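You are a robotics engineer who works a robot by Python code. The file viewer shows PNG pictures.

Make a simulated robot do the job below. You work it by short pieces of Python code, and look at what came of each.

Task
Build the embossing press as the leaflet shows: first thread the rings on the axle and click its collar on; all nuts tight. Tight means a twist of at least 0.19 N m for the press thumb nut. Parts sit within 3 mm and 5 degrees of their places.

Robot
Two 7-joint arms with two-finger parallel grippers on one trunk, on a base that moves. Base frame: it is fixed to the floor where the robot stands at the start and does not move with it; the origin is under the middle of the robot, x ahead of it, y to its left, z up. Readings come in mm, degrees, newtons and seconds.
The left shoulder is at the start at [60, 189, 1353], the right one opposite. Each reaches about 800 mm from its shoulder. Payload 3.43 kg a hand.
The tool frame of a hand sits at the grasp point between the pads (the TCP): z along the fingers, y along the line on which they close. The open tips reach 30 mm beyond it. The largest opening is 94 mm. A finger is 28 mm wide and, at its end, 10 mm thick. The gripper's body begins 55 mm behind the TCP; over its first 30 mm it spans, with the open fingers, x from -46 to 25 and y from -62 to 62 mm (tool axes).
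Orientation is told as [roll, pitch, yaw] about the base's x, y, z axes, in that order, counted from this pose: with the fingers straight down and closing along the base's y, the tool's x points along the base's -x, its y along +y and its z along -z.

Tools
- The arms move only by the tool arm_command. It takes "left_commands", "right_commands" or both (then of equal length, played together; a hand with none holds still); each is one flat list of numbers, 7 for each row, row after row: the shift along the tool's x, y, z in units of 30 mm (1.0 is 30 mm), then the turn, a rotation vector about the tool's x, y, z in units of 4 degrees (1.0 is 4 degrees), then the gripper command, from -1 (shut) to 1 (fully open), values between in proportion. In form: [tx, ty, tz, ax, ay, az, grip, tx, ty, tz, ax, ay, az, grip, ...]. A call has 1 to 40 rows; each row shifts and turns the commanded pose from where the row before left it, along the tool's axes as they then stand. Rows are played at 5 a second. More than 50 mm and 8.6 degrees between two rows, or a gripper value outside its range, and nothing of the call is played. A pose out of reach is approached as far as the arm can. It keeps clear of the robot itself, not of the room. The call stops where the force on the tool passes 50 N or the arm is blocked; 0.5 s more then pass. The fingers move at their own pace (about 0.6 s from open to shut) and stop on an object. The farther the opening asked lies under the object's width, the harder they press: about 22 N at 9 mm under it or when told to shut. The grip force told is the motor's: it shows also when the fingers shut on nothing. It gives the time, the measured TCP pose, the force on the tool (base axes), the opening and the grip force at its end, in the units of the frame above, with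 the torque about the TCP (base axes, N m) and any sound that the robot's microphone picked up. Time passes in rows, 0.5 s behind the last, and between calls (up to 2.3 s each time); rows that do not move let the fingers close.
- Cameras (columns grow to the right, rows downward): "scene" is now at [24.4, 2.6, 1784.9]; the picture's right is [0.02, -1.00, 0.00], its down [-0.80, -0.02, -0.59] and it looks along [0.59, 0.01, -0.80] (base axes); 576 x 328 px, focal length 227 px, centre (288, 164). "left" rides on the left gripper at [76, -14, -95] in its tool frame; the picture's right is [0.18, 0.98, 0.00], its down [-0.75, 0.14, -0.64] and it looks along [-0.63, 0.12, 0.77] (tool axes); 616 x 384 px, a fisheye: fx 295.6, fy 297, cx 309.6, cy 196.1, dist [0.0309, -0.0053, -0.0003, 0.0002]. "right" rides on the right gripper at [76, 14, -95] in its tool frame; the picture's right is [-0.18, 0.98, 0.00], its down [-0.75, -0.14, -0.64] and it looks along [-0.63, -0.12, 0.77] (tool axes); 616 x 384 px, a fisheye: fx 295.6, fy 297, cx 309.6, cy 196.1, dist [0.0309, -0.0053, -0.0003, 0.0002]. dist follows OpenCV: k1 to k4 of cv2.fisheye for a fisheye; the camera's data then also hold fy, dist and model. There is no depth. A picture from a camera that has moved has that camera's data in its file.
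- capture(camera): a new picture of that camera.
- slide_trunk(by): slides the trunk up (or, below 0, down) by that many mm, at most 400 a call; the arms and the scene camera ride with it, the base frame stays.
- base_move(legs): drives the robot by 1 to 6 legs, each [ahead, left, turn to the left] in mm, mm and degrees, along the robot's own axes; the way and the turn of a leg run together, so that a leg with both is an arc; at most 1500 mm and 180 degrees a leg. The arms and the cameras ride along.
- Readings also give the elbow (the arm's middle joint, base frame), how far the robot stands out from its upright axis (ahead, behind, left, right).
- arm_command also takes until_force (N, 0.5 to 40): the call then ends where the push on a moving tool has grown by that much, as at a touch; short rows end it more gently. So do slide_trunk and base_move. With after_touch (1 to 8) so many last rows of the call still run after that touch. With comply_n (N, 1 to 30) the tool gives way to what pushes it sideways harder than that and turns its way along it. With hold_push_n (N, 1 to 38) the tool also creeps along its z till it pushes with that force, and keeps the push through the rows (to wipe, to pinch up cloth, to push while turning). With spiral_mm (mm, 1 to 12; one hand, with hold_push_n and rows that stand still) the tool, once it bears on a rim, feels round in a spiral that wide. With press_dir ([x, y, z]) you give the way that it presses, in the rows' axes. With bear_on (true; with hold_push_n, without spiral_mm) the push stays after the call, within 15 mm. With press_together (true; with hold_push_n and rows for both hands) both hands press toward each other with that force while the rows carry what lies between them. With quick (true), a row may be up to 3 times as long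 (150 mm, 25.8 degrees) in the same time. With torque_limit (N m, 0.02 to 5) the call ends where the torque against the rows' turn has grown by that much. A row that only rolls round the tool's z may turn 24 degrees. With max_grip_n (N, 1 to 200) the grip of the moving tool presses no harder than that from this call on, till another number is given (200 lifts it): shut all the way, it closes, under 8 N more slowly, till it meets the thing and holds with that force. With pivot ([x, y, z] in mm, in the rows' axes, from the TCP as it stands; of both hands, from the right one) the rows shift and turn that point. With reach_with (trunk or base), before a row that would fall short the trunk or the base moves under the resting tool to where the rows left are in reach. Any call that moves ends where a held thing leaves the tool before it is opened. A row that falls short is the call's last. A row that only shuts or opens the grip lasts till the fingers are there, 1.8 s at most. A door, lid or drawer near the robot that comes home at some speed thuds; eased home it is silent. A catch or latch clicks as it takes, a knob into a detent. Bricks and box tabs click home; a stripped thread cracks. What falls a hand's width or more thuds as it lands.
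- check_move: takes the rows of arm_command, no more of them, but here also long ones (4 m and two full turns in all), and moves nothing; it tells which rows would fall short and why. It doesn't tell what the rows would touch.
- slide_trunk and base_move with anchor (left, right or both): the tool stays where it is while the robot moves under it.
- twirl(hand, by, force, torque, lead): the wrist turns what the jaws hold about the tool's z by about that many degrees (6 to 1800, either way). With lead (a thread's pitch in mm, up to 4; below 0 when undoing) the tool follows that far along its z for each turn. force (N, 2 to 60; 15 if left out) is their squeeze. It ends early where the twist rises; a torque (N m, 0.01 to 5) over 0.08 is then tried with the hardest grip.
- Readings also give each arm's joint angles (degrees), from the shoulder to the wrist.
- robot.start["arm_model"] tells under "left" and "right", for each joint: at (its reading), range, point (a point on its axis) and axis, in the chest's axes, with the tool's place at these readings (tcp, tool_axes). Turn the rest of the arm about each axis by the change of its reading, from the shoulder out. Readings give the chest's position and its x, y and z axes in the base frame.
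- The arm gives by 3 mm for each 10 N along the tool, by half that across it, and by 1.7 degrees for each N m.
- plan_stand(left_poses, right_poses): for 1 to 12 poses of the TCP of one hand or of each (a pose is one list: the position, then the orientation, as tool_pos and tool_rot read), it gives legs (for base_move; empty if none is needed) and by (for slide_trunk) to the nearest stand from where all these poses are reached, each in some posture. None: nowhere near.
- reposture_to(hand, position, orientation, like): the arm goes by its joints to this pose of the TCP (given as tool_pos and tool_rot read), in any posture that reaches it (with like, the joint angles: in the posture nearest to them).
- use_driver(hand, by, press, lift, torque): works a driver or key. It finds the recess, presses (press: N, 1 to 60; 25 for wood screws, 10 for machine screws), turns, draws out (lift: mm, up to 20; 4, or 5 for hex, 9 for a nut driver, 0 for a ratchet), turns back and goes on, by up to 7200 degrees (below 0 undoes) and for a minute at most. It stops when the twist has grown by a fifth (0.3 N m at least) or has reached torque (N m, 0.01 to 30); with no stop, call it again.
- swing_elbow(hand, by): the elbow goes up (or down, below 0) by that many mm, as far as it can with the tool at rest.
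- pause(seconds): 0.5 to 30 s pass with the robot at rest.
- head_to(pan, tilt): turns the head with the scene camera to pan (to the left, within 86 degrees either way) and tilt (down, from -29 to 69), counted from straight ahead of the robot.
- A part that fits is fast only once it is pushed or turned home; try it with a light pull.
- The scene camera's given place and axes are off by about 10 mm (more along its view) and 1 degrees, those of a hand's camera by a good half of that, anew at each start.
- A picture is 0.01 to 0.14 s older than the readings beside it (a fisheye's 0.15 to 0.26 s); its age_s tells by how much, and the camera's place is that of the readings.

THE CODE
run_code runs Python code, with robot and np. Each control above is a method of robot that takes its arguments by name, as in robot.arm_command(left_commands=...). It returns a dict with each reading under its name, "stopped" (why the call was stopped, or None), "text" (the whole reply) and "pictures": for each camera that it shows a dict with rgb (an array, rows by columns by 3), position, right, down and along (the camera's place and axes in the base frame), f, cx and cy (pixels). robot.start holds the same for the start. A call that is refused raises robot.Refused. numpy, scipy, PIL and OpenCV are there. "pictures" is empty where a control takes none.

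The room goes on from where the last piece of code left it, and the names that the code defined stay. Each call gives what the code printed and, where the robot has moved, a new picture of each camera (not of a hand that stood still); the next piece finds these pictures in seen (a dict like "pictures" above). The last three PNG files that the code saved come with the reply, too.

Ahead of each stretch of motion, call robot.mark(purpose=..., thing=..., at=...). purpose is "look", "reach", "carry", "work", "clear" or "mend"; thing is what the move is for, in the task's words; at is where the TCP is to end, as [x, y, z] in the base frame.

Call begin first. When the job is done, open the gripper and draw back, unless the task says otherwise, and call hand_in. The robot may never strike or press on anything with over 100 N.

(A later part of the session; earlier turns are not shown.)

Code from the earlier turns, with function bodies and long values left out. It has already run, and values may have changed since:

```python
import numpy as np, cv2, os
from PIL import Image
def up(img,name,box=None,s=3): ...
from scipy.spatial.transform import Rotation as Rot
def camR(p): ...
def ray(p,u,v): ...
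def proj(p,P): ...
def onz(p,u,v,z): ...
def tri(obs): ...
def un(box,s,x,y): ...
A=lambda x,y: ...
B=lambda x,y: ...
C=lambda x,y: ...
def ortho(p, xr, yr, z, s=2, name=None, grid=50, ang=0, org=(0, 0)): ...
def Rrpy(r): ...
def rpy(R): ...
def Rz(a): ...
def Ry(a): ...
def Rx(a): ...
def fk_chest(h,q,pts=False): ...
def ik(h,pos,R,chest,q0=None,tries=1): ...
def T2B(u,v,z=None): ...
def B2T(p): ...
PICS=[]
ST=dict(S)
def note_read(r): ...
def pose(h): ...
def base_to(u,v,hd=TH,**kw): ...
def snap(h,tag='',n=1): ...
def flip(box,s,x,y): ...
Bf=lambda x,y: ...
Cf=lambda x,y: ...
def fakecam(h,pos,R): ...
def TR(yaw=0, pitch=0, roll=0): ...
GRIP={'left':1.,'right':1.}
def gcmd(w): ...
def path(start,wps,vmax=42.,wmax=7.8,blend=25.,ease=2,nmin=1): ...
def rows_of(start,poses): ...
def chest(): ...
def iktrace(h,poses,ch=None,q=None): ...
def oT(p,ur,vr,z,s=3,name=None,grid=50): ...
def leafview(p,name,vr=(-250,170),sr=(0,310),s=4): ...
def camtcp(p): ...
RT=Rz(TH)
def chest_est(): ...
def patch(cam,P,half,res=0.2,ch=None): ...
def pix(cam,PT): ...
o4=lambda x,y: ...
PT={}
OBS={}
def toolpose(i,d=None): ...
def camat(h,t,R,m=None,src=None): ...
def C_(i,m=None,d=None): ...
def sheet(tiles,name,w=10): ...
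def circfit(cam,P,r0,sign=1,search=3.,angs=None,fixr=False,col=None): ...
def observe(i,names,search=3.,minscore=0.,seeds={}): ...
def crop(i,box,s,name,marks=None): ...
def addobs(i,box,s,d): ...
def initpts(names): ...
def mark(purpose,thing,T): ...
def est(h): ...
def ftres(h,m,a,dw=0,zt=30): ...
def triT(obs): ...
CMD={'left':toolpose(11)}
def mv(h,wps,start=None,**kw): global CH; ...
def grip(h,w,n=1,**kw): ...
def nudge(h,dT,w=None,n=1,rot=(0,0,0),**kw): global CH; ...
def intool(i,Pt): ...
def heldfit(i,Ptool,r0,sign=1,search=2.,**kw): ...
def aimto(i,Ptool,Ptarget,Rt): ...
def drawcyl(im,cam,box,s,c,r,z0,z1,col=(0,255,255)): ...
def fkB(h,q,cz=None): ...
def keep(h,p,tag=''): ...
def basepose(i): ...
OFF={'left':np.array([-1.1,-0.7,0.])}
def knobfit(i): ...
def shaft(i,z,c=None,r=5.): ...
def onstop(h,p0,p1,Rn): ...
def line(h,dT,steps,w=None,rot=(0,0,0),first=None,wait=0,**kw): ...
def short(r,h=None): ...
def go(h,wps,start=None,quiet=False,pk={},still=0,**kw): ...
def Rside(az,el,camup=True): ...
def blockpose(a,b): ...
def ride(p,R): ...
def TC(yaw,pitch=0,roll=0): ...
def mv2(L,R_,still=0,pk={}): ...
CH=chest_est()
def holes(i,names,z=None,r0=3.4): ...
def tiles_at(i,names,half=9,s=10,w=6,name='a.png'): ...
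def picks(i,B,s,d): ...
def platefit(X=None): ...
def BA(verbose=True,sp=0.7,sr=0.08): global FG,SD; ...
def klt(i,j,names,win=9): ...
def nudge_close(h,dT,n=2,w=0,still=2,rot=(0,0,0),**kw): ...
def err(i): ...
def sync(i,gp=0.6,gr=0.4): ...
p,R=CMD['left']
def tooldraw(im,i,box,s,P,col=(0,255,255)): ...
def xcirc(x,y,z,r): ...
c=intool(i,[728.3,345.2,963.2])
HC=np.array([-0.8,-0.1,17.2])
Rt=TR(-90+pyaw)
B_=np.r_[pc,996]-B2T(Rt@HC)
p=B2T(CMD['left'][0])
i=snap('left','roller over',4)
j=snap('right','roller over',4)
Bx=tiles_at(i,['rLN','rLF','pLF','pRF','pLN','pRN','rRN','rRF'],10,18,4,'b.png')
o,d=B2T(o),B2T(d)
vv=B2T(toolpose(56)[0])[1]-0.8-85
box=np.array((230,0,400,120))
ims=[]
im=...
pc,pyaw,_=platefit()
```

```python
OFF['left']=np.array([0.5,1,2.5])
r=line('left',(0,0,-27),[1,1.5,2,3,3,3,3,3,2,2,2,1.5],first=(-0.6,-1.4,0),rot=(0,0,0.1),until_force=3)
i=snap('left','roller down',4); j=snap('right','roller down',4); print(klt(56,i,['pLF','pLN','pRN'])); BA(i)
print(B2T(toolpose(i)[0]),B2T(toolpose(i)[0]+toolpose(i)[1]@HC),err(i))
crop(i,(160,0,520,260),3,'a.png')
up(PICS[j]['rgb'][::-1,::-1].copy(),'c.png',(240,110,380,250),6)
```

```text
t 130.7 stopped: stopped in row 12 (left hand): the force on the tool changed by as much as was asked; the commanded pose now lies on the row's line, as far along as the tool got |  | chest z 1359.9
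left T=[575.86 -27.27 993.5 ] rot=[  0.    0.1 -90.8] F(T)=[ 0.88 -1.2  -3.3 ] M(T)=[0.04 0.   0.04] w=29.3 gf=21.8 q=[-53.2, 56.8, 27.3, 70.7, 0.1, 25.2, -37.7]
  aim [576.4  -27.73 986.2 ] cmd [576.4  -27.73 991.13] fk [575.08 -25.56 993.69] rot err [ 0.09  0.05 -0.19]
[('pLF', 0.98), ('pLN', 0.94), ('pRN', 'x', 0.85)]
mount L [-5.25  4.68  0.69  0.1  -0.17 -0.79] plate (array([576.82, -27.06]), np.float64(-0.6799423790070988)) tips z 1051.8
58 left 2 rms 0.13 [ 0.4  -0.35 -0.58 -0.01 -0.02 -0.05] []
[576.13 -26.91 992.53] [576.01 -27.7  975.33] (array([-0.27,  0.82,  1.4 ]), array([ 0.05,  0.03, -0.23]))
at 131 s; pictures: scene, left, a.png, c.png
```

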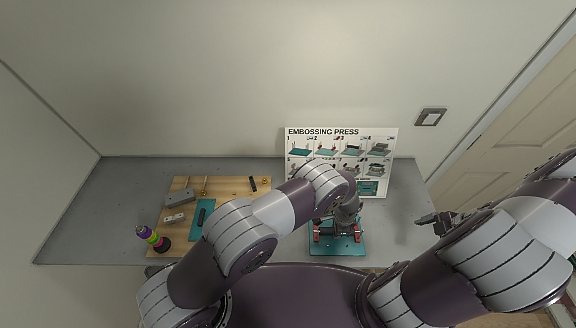

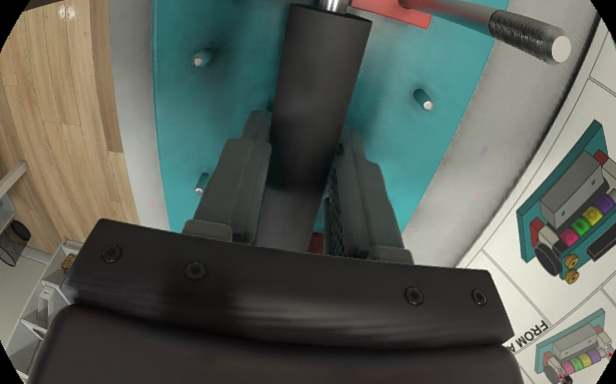

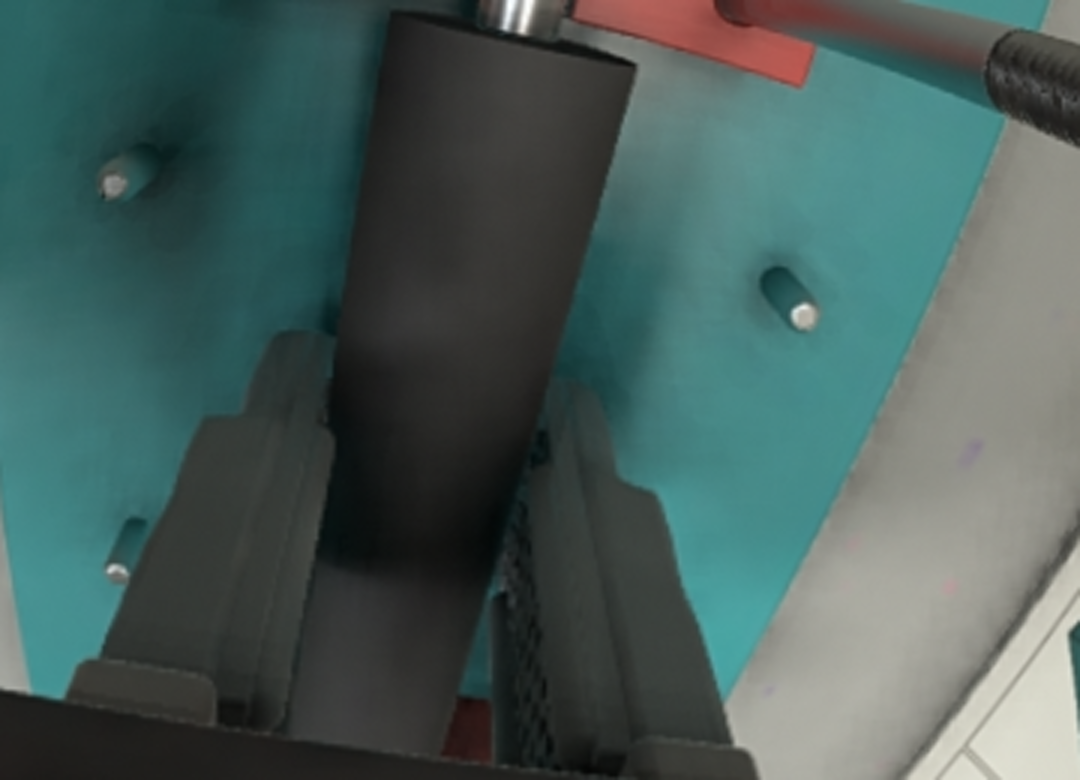

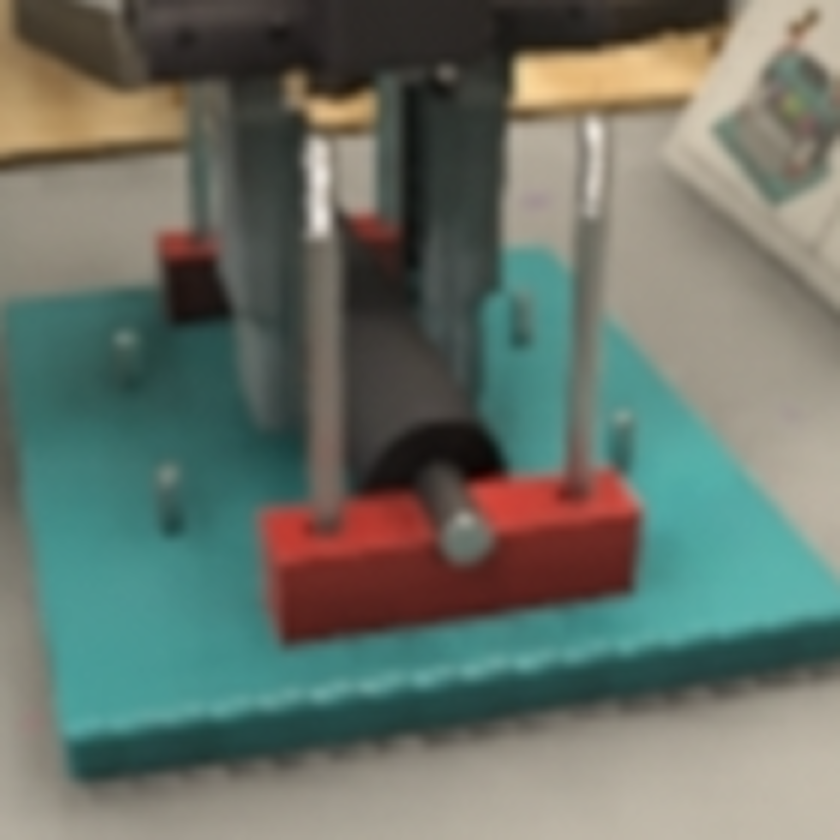

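```python
sync(58,0.5,0.4); OFF['left']=np.zeros(3)
mark('clear','roller',(576,-27,1100))
r=grip('left',42,1)
p=B2T(CMD['left'][0]); c,yaw,_=blockpose('g1a','g1b'); print(c,yaw); G=np.r_[c[:2],1002.5]
mark('reach','grey table',(c[0],c[1],1001))
r=mv('left',[((p[0],p[1],1120),CMD['left'][1],42),((570,150,1110),TR(-80),64),((G[0],G[1],1065),TR(yaw),64),(G,TR(yaw),64)],pk=dict(blend=35,ease=3),still=3)
i=snap('left','at grey1',4); j=snap('right','roller placed',4); print(i,j)
observe(i,['g1a','g1b','w1a','w1b','c1a','c1b','c2a','c2b'],4,1.0); BA(i); print(B2T(toolpose(i)[0]),err(i),intool(i,PT['g1a']),intool(i,PT['g1b']))
crop(i,(60,0,556,300),3,'a.png',{n:PT[n] for n in PT})
up(PICS[j]['rgb'][::-1,::-1].copy(),'b.png',(240,100,380,250),5)
```

```text
err [-0.27  0.82  1.4 ] [ 0.05  0.03 -0.23]
t 131.3 stopped: None |  | chest z 1360.0
left T=[575.76 -27.3  993.8 ] rot=[ -0.2   0.  -90.9] F(T)=[ 0.34 -0.11 -0.3 ] M(T)=[0.   0.02 0.  ] w=42.7 gf=0.0 q=[-53.2, 56.8, 27.2, 70.6, 0.2, 25.3, -37.8]
[563.41 337.48 980.53] -71.53476106932241
rows 20
t 135.4 stopped: None |  | chest z 1352.5
left T=[ 564.1   337.41 1001.8 ] rot=[ -0.1  -0.1 -71.7] F(T)=[ 0.12 -0.07 -0.4 ] M(T)=[-0.02  0.02  0.05] w=63.2 gf=0.1 q=[2.3, 35.1, 43.5, 108.9, -1.0, -7.4, -73.0]
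  aim [ 563.41  337.48 1002.5 ] fk [ 563.05  337.05 1002.76] rot err [-0.03  0.11 -0.11]
60 61
mount L [-5.23  4.69  0.68  0.1  -0.17 -0.79] plate (array([576.81, -27.07]), np.float64(-0.6789988696558518)) tips z 1051.8
60 left 4 rms 0.13 [ 0.17  0.25 -0.34  0.01  0.02 -0.01] []
[ 564.01  337.54 1001.6 ] (array([ 0.6 ,  0.05, -0.9 ]), array([-0.09,  0.09, -0.13])) [35.06 -0.61 20.95] [-34.83  -0.53  21.11]
at 135 s; pictures: scene, left, a.png, b.png
```

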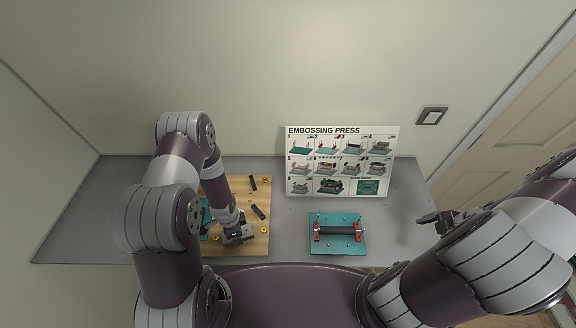

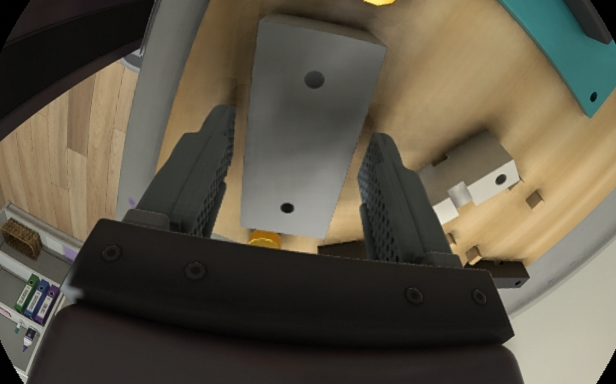

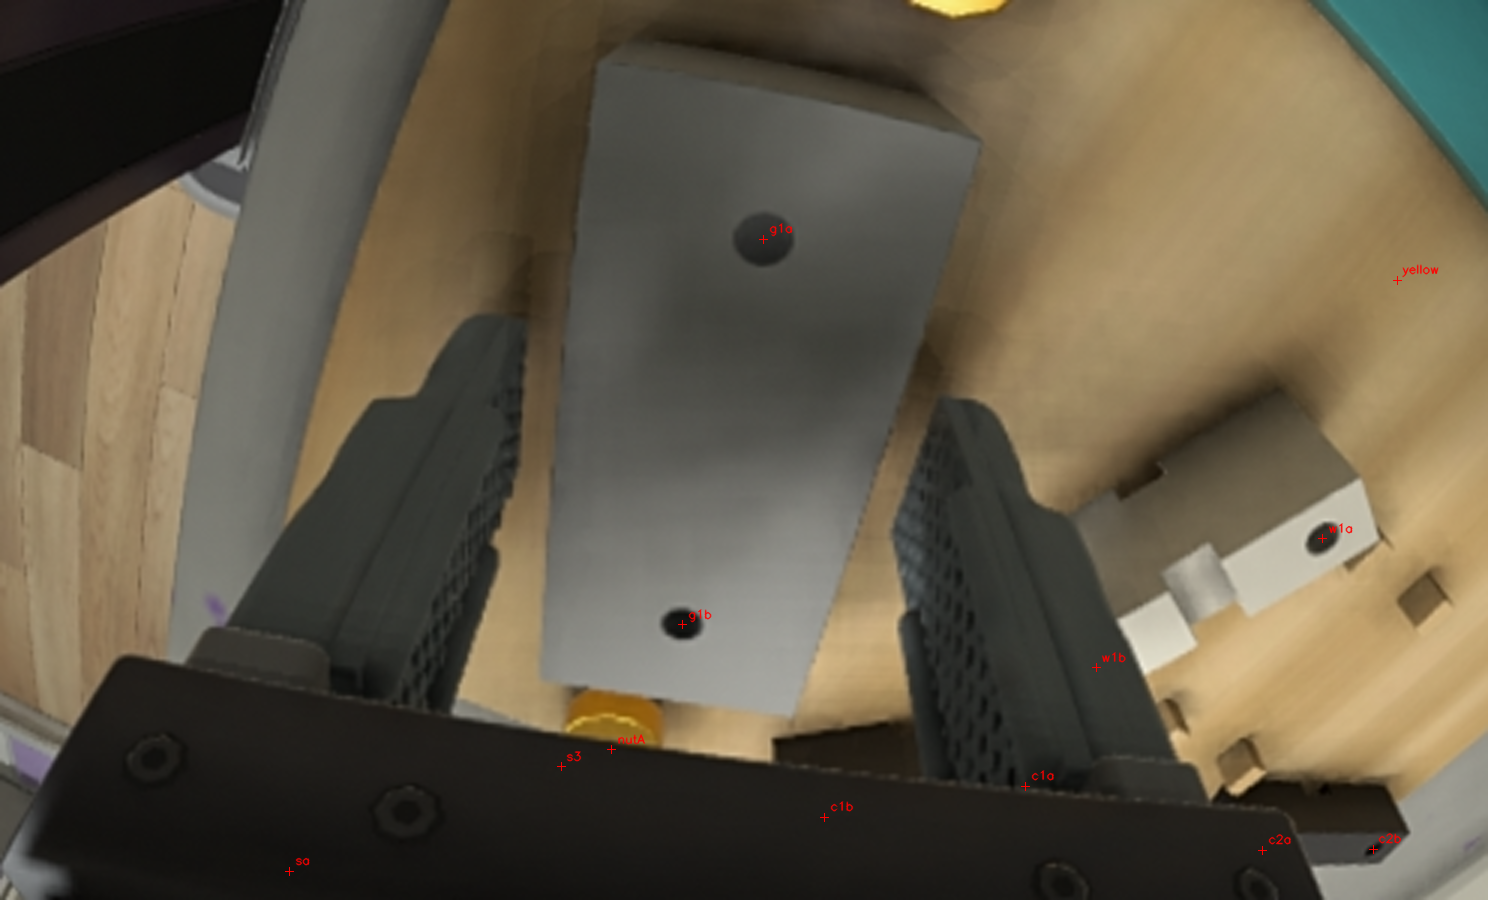

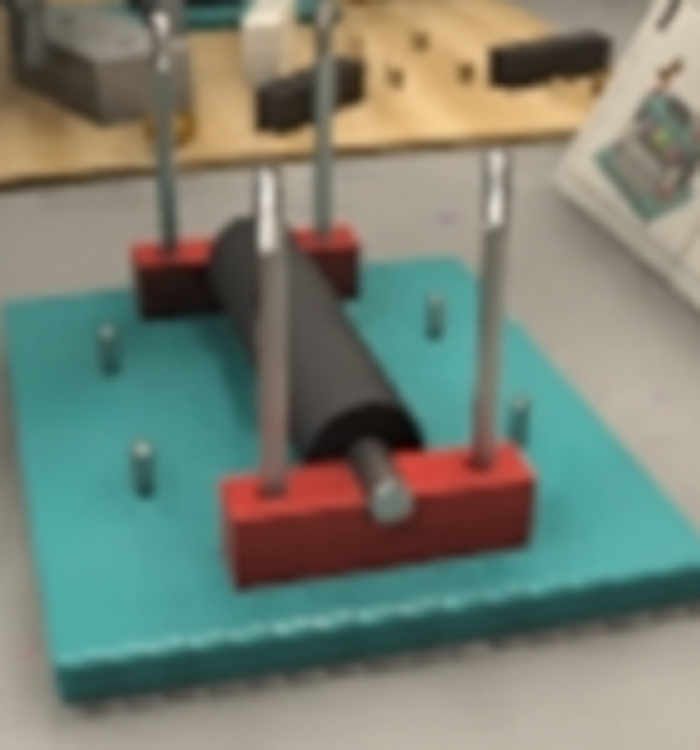

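```python
r=nudge_close('left',(-0.3,0,-0.7),n=1)
i=snap('left','hold grey1',4); observe(i,['w1a','t2','c2b'],3,1.0); BA(i); print(B2T(toolpose(i)[0]),rpy(toolpose(i)[1]))
HH=holes(i,['g1a','g1b'])
for q in [(598,63),(982,140),(541,678),(794,714)]: print(intool(60,B2T(onz(C_(60),*un((60,0),3,*q),PT['g1a'][2]))))
print('bottom corners',[intool(60,B2T(onz(C_(60),*un((60,0),3,*q),948.2))) for q in [(634,39),(925,92)]])
crop(i,(200,0,420,260),3,'a.png');
```

```text
t 136.5 stopped: None |  | chest z 1352.4
left T=[ 563.52  337.97 1002.2 ] rot=[ -0.2   0.  -71.7] F(T)=[-1.02 -0.09  0.  ] M(T)=[-0.02  0.01  0.  ] w=49.3 gf=22.1 q=[2.3, 35.0, 43.5, 109.0, 0.0, -7.4, -74.1]
mount L [-5.23  4.69  0.68  0.1  -0.17 -0.79] plate (array([576.83, -27.07]), np.float64(-0.6781457551359299)) tips z 1051.8
62 left 3 rms 0.09 [-0.49  0.4  -0.58  0.    0.05  0.  ] []
[ 562.65  337.88 1001.63] [ -0.22   0.1  -88.22]
g1a [34.75 -0.04 21.05] 3.79 2.1
g1b [-35.31  -0.07  21.03] 3.58 3.68
spacing 70.05450489733707
[ 54.52 -25.39  20.97]
[54.95 23.94 20.87]
[-53.94 -24.96  21.07]
[-53.65  24.19  20.98]
bottom corners [array([ 54.66, -24.85,  53.41]), array([55.75, 21.91, 53.31])]
at 137 s; pictures: scene, left, a.png
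```

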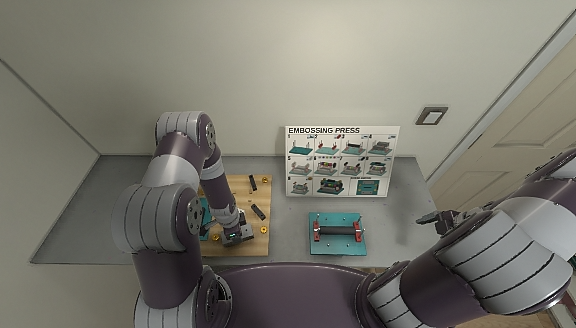

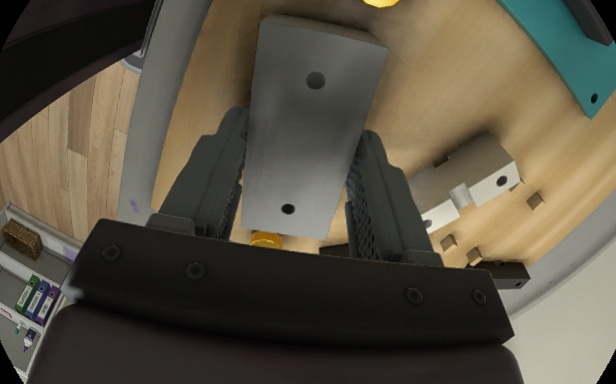

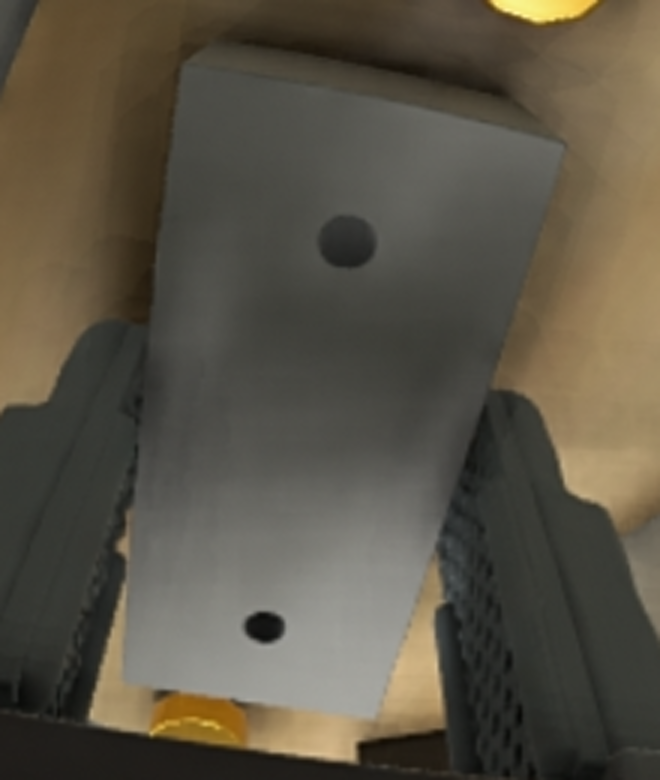

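```python
HC=np.array([-0.28,-0.05,53.4]); pc,pyaw,_=platefit(); Rt=TR(-90+pyaw); tgt=(PT['pLN']+PT['pRN'])/2
OFF['left']=np.array([-0.3,0.6,1.0])
B_=tgt+[0,0,6]-B2T(Rt@HC)-OFF['left']; print(tgt,B_)
mark('carry','grey table',(tgt[0],tgt[1],1012))
p=B2T(CMD['left'][0])
r=mv('left',[((p[0],p[1],1065),CMD['left'][1]),((540,170,1128),Rt),((B_[0],B_[1],1128),Rt),(B_,Rt)],pk=dict(blend=35,ease=4),still=3)
i=snap('left','grey1 over',4); j=snap('right','grey1 over',4); print(i,j,heldfit(i,HH[0],3.6),heldfit(i,HH[1],3.6))
Bx=tiles_at(i,['rLN','rLF','pLF','pRF','rRN','rRF'],12,15,3,'b.png')
crop(i,(60,0,616,300),3,'a.png',{n:PT[n] for n in PT})
up(PICS[j]['rgb'][::-1,::-1].copy(),'c.png',(210,80,400,260),4)
```

```text
[526.84 -26.49 968.88] [ 527.19  -26.81 1027.28]
rows 20
t 140.6 stopped: None |  | chest z 1353.3
left T=[ 526.42  -26.9  1029.4 ] rot=[  0.    0.  -90.5] F(T)=[ 0.22 -0.04 -1.8 ] M(T)=[ 0.03 -0.01  0.01] w=49.3 gf=22.2 q=[-58.6, 48.1, 24.3, 85.6, 0.1, 21.9, -32.0]
  aim [ 527.19  -26.81 1027.28] fk [ 526.56  -25.96 1031.48] rot err [ 0.01 -0.01  0.22]
63 64 (array([34.68, -0.04, 21.05]), np.float64(3.708431078253965), np.float64(3.4857939450970887)) (array([-35.32,  -0.06,  21.03]), np.float64(3.5212681304252103), np.float64(3.7086975562185938))
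at 141 s; pictures: scene, left, b.png, a.png, c.png
```

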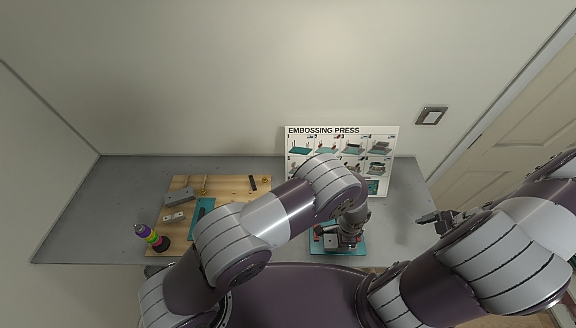

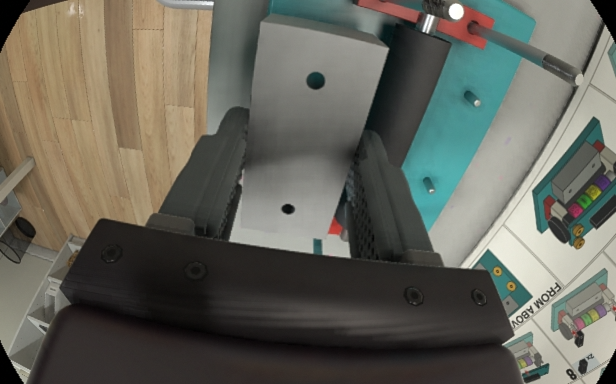

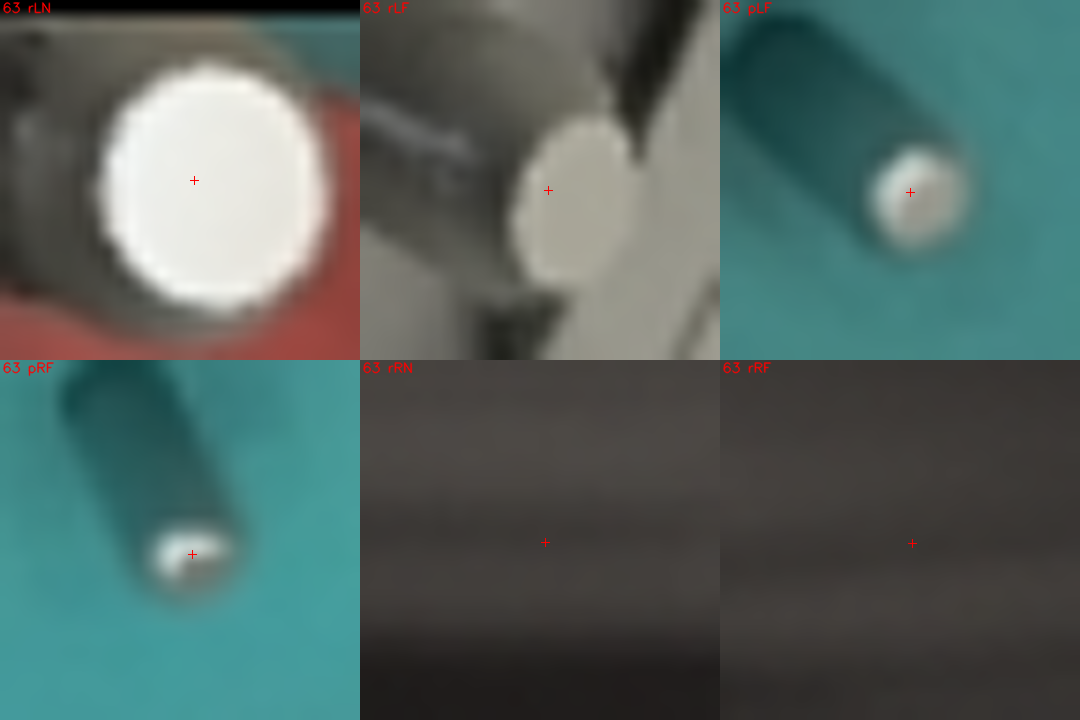

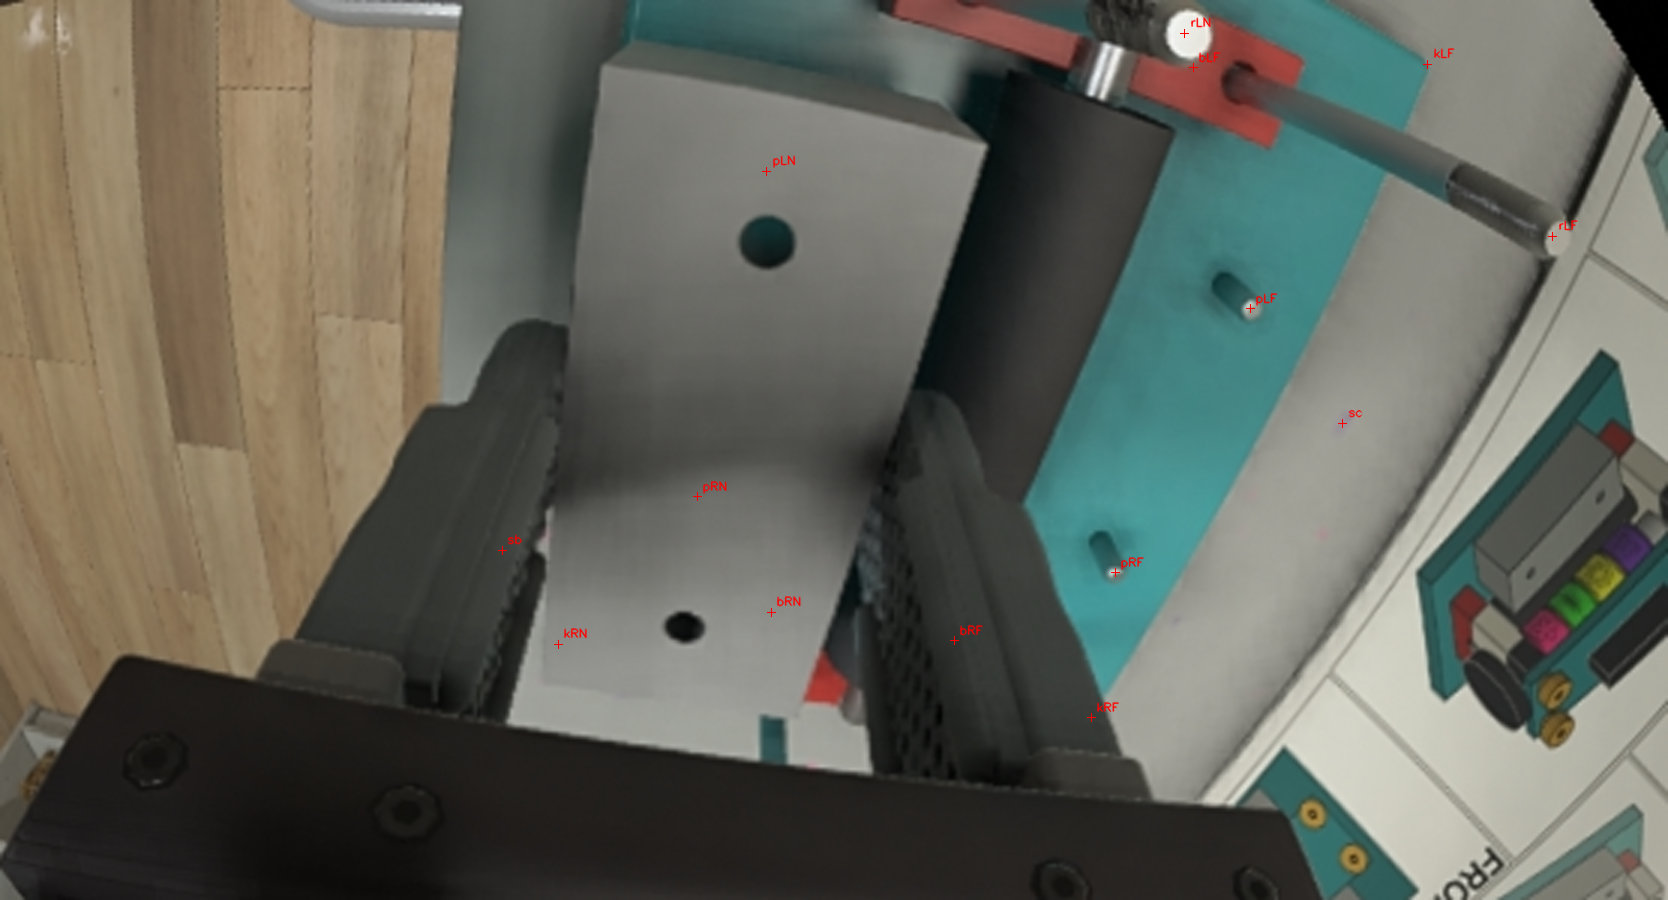

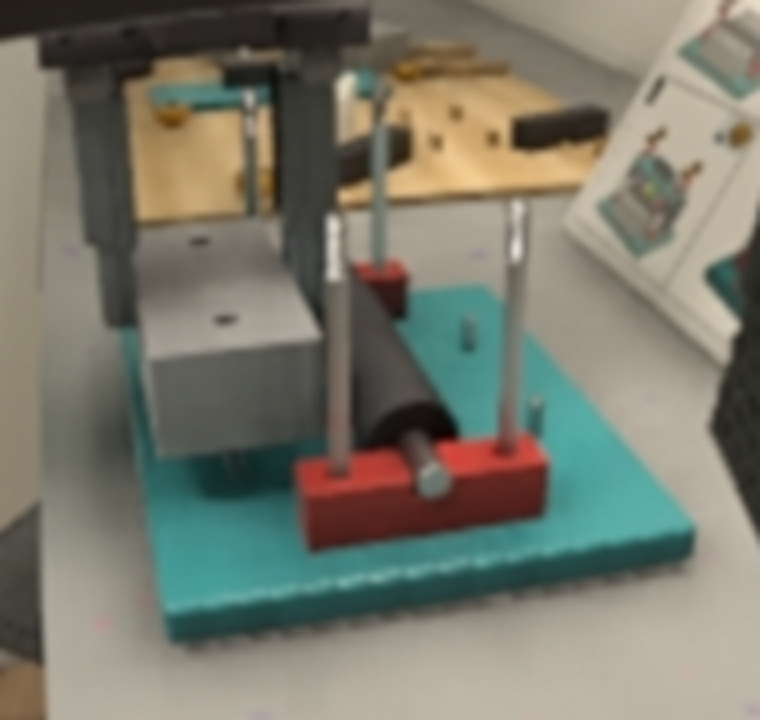

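```python
picks(63,Bx,15,dict(rLN=(215,187),rLF=(575,204),pLF=(918,196),pRF=(195,560)))
BA(63); print(B2T(toolpose(63)[0]),rpy(toolpose(63)[1]),err(63)); print(intool(63,PT['pLN']),intool(63,PT['pRN']))
pc,pyaw,_=platefit(); Rt=TR(-90+pyaw); tgt=(PT['pLN']+PT['pRN'])/2
d,rot=aimto(63,HC,tgt,Rt); print(d,rot)
if np.hypot(d[0],d[1])<1.5:
    OFF['left']=err(63)[0]
    r=line('left',(0,0,d[2]-11),[1,1.5,2,2,2,2,2,2,2,2],first=(d[0]*0.7,d[1]*0.7,0),rot=rot*[0.5,0.5,0.7],until_force=5)
    i=snap('left','grey1 down',4); j=snap('right','grey1 down',4); print(klt(63,i,['pLF','pRF'])); BA(i)
    print(B2T(toolpose(i)[0]),err(i),intool(i,PT['pLN']),intool(i,PT['pRN']),heldfit(i,HH[0],3.6),heldfit(i,HH[1],3.6))
    up(PICS[j]['rgb'][::-1,::-1].copy(),'c.png',(210,100,380,260),5)
```

```text
mount L [-5.22  4.69  0.69  0.1  -0.18 -0.79] plate (array([576.83, -27.07]), np.float64(-0.6769351622362785)) tips z 1051.9
63 left 4 rms 0.09 [-0.03 -0.03 -0.64 -0.04 -0.02  0.  ] []
[ 526.56  -26.56 1029.62] [  -0.02   -0.01 -106.96] (array([-0.63,  0.25,  2.34]), array([-0.01,  0.02,  0.22]))
[35.05  0.44 60.72] [-34.89   0.16  60.72]
[ 0.33  0.35 -7.32] [ 0.01 -0.02 -0.22]
t 143.0 stopped: None |  | chest z 1353.2
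left T=[ 526.24  -27.37 1010.8 ] rot=[ -0.1   0.1 -90.5] F(T)=[-0.47  1.22 -1.4 ] M(T)=[ 0.01 -0.01  0.  ] w=49.3 gf=22.0 q=[-58.7, 51.1, 24.8, 83.6, 0.0, 20.5, -31.9]
  aim [ 527.43  -26.56 1008.96] cmd [ 527.43  -26.56 1008.96] fk [ 525.72  -25.69 1011.73] rot err [0.11 0.03 0.27]
[('pLF', 0.98), ('pRF', 0.95)]
mount L [-5.23  4.69  0.7   0.1  -0.18 -0.79] plate (array([576.84, -27.06]), np.float64(-0.6762902914805496)) tips z 1051.8
65 left 2 rms 0.10 [ 0.04 -0.22  0.45  0.   -0.01 -0.02] []
[ 526.21  -26.8  1011.1 ] (array([-1.21, -0.24,  2.14]), array([0.08, 0.03, 0.29])) [35.24  0.74 42.3 ] [-34.7    0.56  42.19] (array([34.68,  0.  , 21.05]), np.float64(3.702458122106303), np.float64(3.493035390594804)) (array([-35.31,  -0.06,  21.03]), np.float64(3.524738455346955), np.float64(3.6847182641846548))
at 143 s; pictures: scene, left, c.png
```

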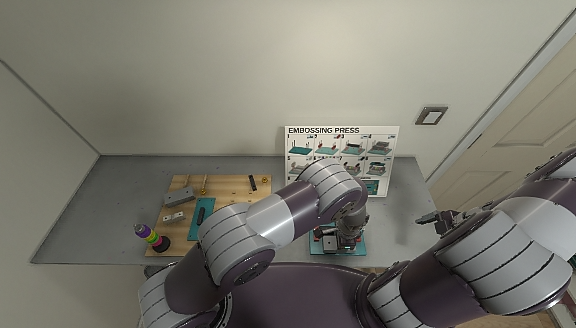

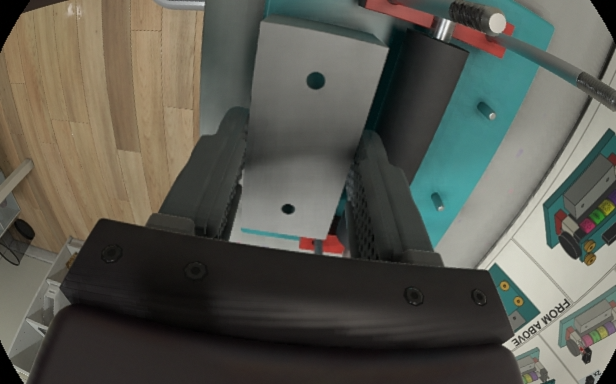

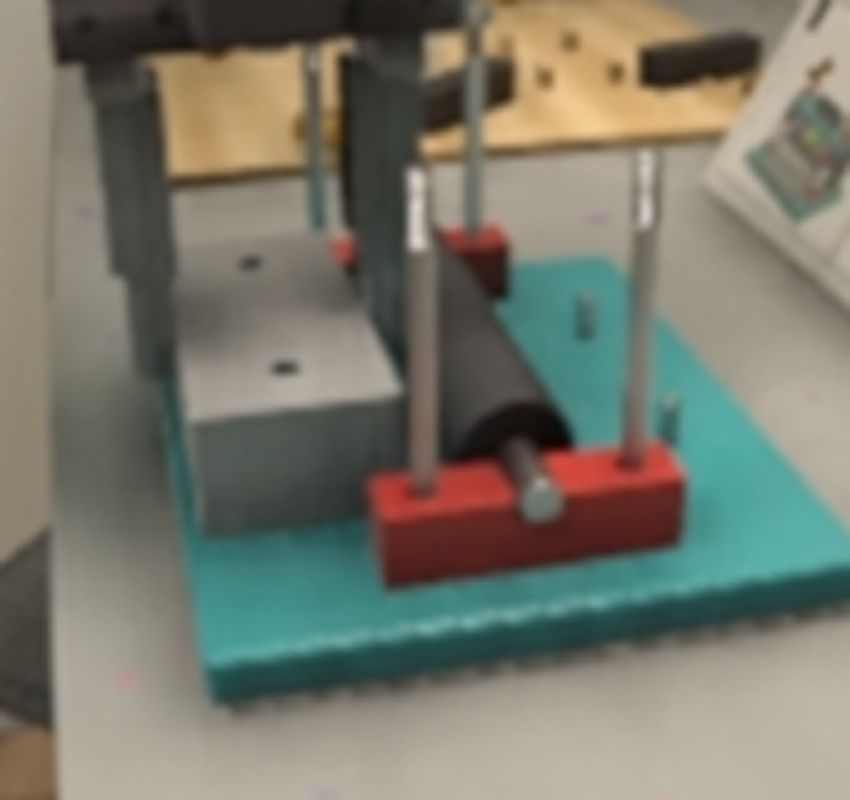

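```python
sync(65,0.5,0.4); OFF['left']=np.zeros(3)
mark('clear','grey table',(526,-27,1100))
r=grip('left',53.5,2)
def leave_and(h,lift,wps,still=3,pk=dict(blend=35,ease=3),slow=(3,5,8)):
    """rise slowly straight up first, then flow on through the waypoints, in one call"""
    p,R=CMD[h]; g=GRIP[h]; ps=[]; z=0
    for s in slow: z+=s; ps.append((p+[0,0,z],R,g))
    W=[(np.r_[p[:2],lift],R,g)]
    for w in wps:
        g=g if len(w)<3 else gcmd(w[2]); W.append((T2B(*w[0]),w[1],g))
    ps+=path(ps[-1],W,**pk); ps+=[ps[-1]]*still
    r=note_read(robot.arm_command(**{h+'_commands':rows_of((p,R),ps)})); GRIP[h]=g; print('rows',len(ps)); short(r,h)
    CMD[h]=ps[-1][:2] if r['stopped'] is None else est(h)
    global CH; CH=chest_est(); return r
c,yaw,_=blockpose('g2a','g2b'); print(c,yaw); G=np.r_[c[:2],1002.]
mark('reach','grey table',(c[0],c[1],1001))
r=leave_and('left',1120,[((600,200,1115),TR(-80),64),((G[0],G[1]-40,1085),TR(yaw),64),((G[0],G[1],1050),TR(yaw),64),(G,TR(yaw),64)])
i=snap('left','at grey2',4); j=snap('right','grey1 placed',4); print(i,j)
observe(i,['g2a','g2b','w2a','w2b','t1','nutC'],4,1.0); BA(i); print(B2T(toolpose(i)[0]),err(i),intool(i,PT['g2a']),intool(i,PT['g2b']))
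crop(i,(60,0,556,300),2.5,'a.png',{n:PT[n] for n in PT})
up(PICS[j]['rgb'][::-1,::-1].copy(),'b.png',(220,100,380,260),5)
```

```text
err [-1.21 -0.24  2.14] [0.08 0.03 0.29]
t 143.8 stopped: None |  | chest z 1352.9
left T=[ 526.37  -27.43 1010.5 ] rot=[ -0.2   0.2 -91. ] F(T)=[-0.12 -0.66  0.6 ] M(T)=[ 0.    0.03 -0.01] w=53.8 gf=0.1 q=[-58.7, 51.1, 24.7, 83.6, 0.1, 20.6, -32.4]
[720.59 596.19 980.58] -67.98383680731538
rows 29
t 149.7 stopped: None |  | chest z 1352.1
left T=[720.46 599.3  999.4 ] rot=[  0.    0.  -68.4] F(T)=[ 0.02 -0.41 -0.5 ] M(T)=[-0.05 -0.   -0.01] w=64.1 gf=0.1 q=[33.4, 65.2, 17.2, 62.6, 0.0, 35.0, -101.8]
67 68
mount L [-5.23  4.7   0.7   0.1  -0.18 -0.79] plate (array([576.83, -27.05]), np.float64(-0.6767587884479542)) tips z 1051.8
67 left 6 rms 2.66 [ 0.32  1.   -0.37  0.01  0.01  0.02] [('nutC', 6.5)]
[720.24 598.63 998.88] (array([-0.35,  2.44, -3.12]), array([ 0.06,  0.03, -0.37])) [32.52 -0.84 18.31] [-37.4   -0.4   18.18]
at 150 s; pictures: scene, left, a.png, b.png
```

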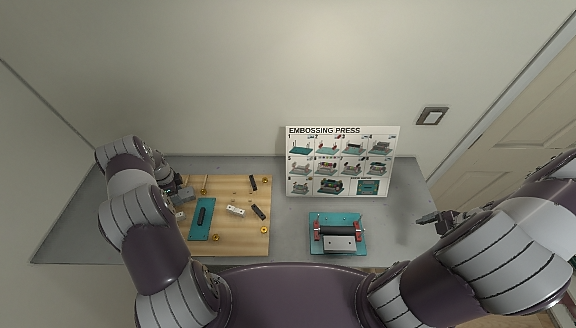

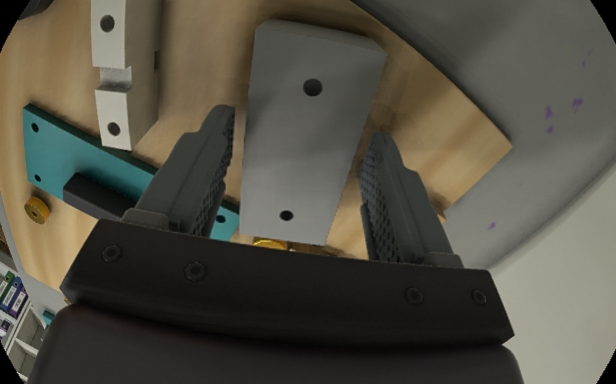

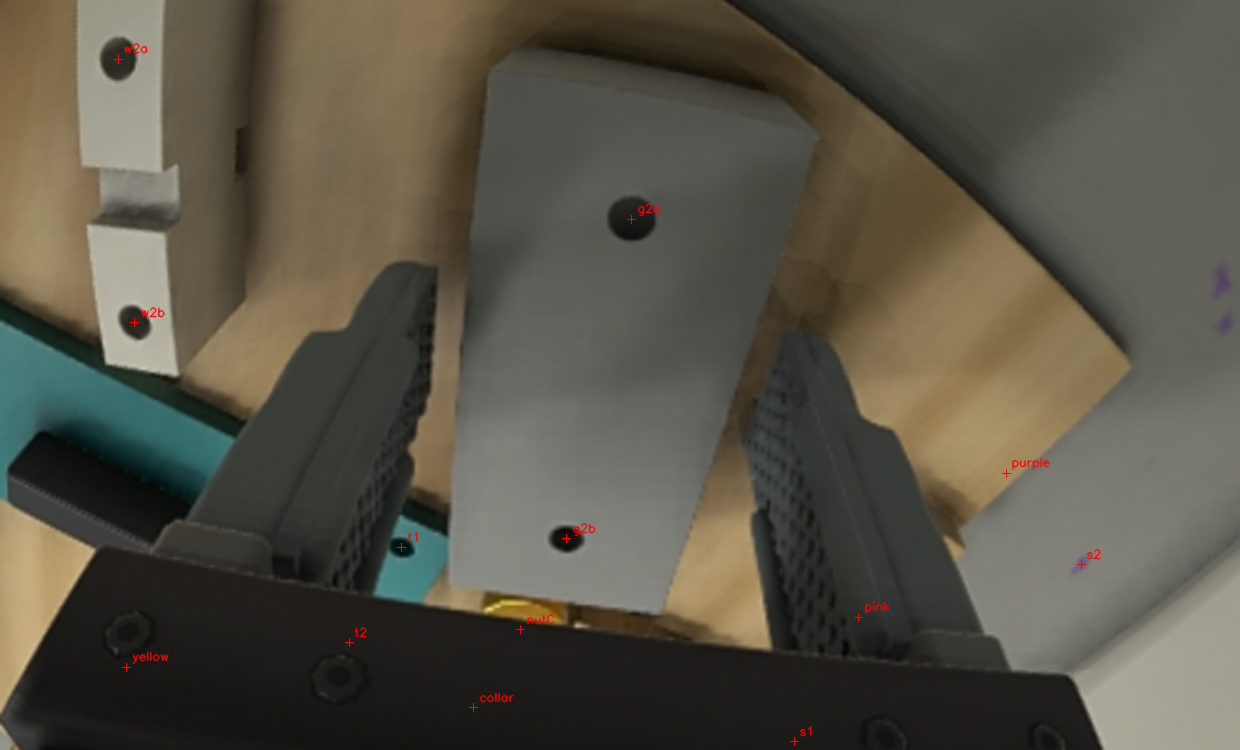

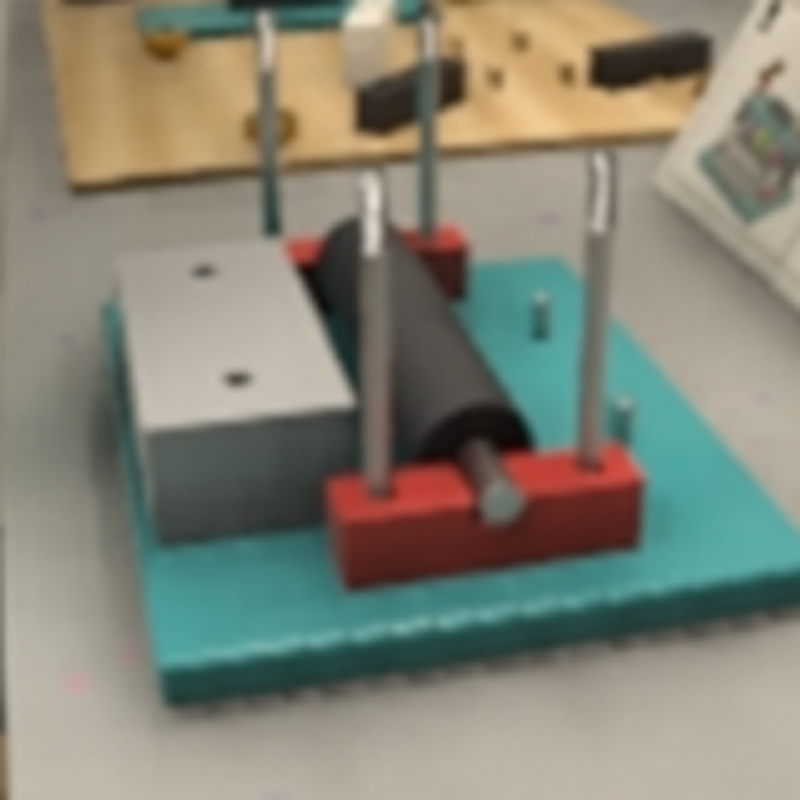

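```python
OBS.pop((67,'nutC'),None)
r=nudge_close('left',(0.4,-1.8,2.6),rot=(0,0,0.3))
i=snap('left','hold grey2',4); observe(i,['w2a','w2b','t1','t3','t4'],3,1.0); BA(i); print(B2T(toolpose(i)[0]),rpy(toolpose(i)[1]),err(i))
HH=holes(i,['g2a','g2b'])
HC=HH.mean(0)+[0,0,32.35]; pc,pyaw,_=platefit(); Rt=TR(-90+pyaw); tgt=(PT['pLF']+PT['pRF'])/2
OFF['left']=np.array([-0.4,0.4,1.5])
B_=tgt+[0,0,6]-B2T(Rt@HC)-OFF['left']; print(HC,tgt,B_)
assert 48<ST['left_grip_width']<51
mark('carry','grey table',(tgt[0],tgt[1],1012))
p=B2T(CMD['left'][0])
r=mv('left',[((p[0],p[1],1075),CMD['left'][1]),((660,200,1130),Rt),((B_[0],B_[1],1128),Rt),(B_,Rt)],pk=dict(blend=35,ease=4),still=3)
i=snap('left','grey2 over',4); j=snap('right','grey2 over',4); print(i,j,heldfit(i,HH[0],3.6),heldfit(i,HH[1],3.6))
Bx=tiles_at(i,['rLN','rLF'],14,15,2,'b.png')
crop(i,(0,0,556,300),3,'a.png',{n:PT[n] for n in PT})
up(PICS[j]['rgb'][::-1,::-1].copy(),'c.png',(210,80,400,260),4)
```

```text
t 151.3 stopped: None |  | chest z 1352.1
left T=[ 722.22  595.13 1001.6 ] rot=[ -0.2   0.1 -67.8] F(T)=[ 0.71 -0.63 -1.  ] M(T)=[-0.04 -0.03 -0.02] w=49.5 gf=21.7 q=[32.9, 64.7, 17.2, 63.0, -0.2, 35.3, -100.7]
mount L [-5.23  4.7   0.71  0.1  -0.18 -0.78] plate (array([576.83, -27.05]), np.float64(-0.6779243927355301)) tips z 1051.8
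69 left 4 rms 0.07 [ 0.08  0.84 -0.52  0.01 -0.03  0.01] []
[ 721.57  594.89 1001.39] [ -0.19   0.15 -84.3 ] (array([ 0.58,  0.5 , -3.21]), array([ 0.07,  0.23, -0.12]))
g2a [36.37  0.02 20.85] 3.74 2.58
g2b [-33.62  -0.19  20.62] 3.54 3.27
spacing 69.98921072315386
[ 1.38 -0.08 53.09] [626.83 -27.64 968.85] [ 627.3   -29.42 1026.44]
rows 26
t 156.6 stopped: None |  | chest z 1357.3
left T=[ 626.36  -29.1  1027.  ] rot=[  0.1  -0.3 -90.8] F(T)=[ 0.12 -0.07 -1.  ] M(T)=[-0.    0.04  0.03] w=49.5 gf=22.3 q=[-48.5, 58.1, 19.7, 69.2, 0.4, 32.7, -42.6]
  aim [ 627.3   -29.42 1026.44] fk [ 625.11  -28.72 1027.89] rot err [-0.25 -0.02 -0.04]
70 71 (array([36.41,  0.02, 20.85]), np.float64(3.711669308624188), np.float64(3.8282423964636627)) (array([-33.53,  -0.18,  20.62]), np.float64(3.5210259944823954), np.float64(3.5487739991145912))
at 157 s; pictures: scene, left, b.png, a.png, c.png
```

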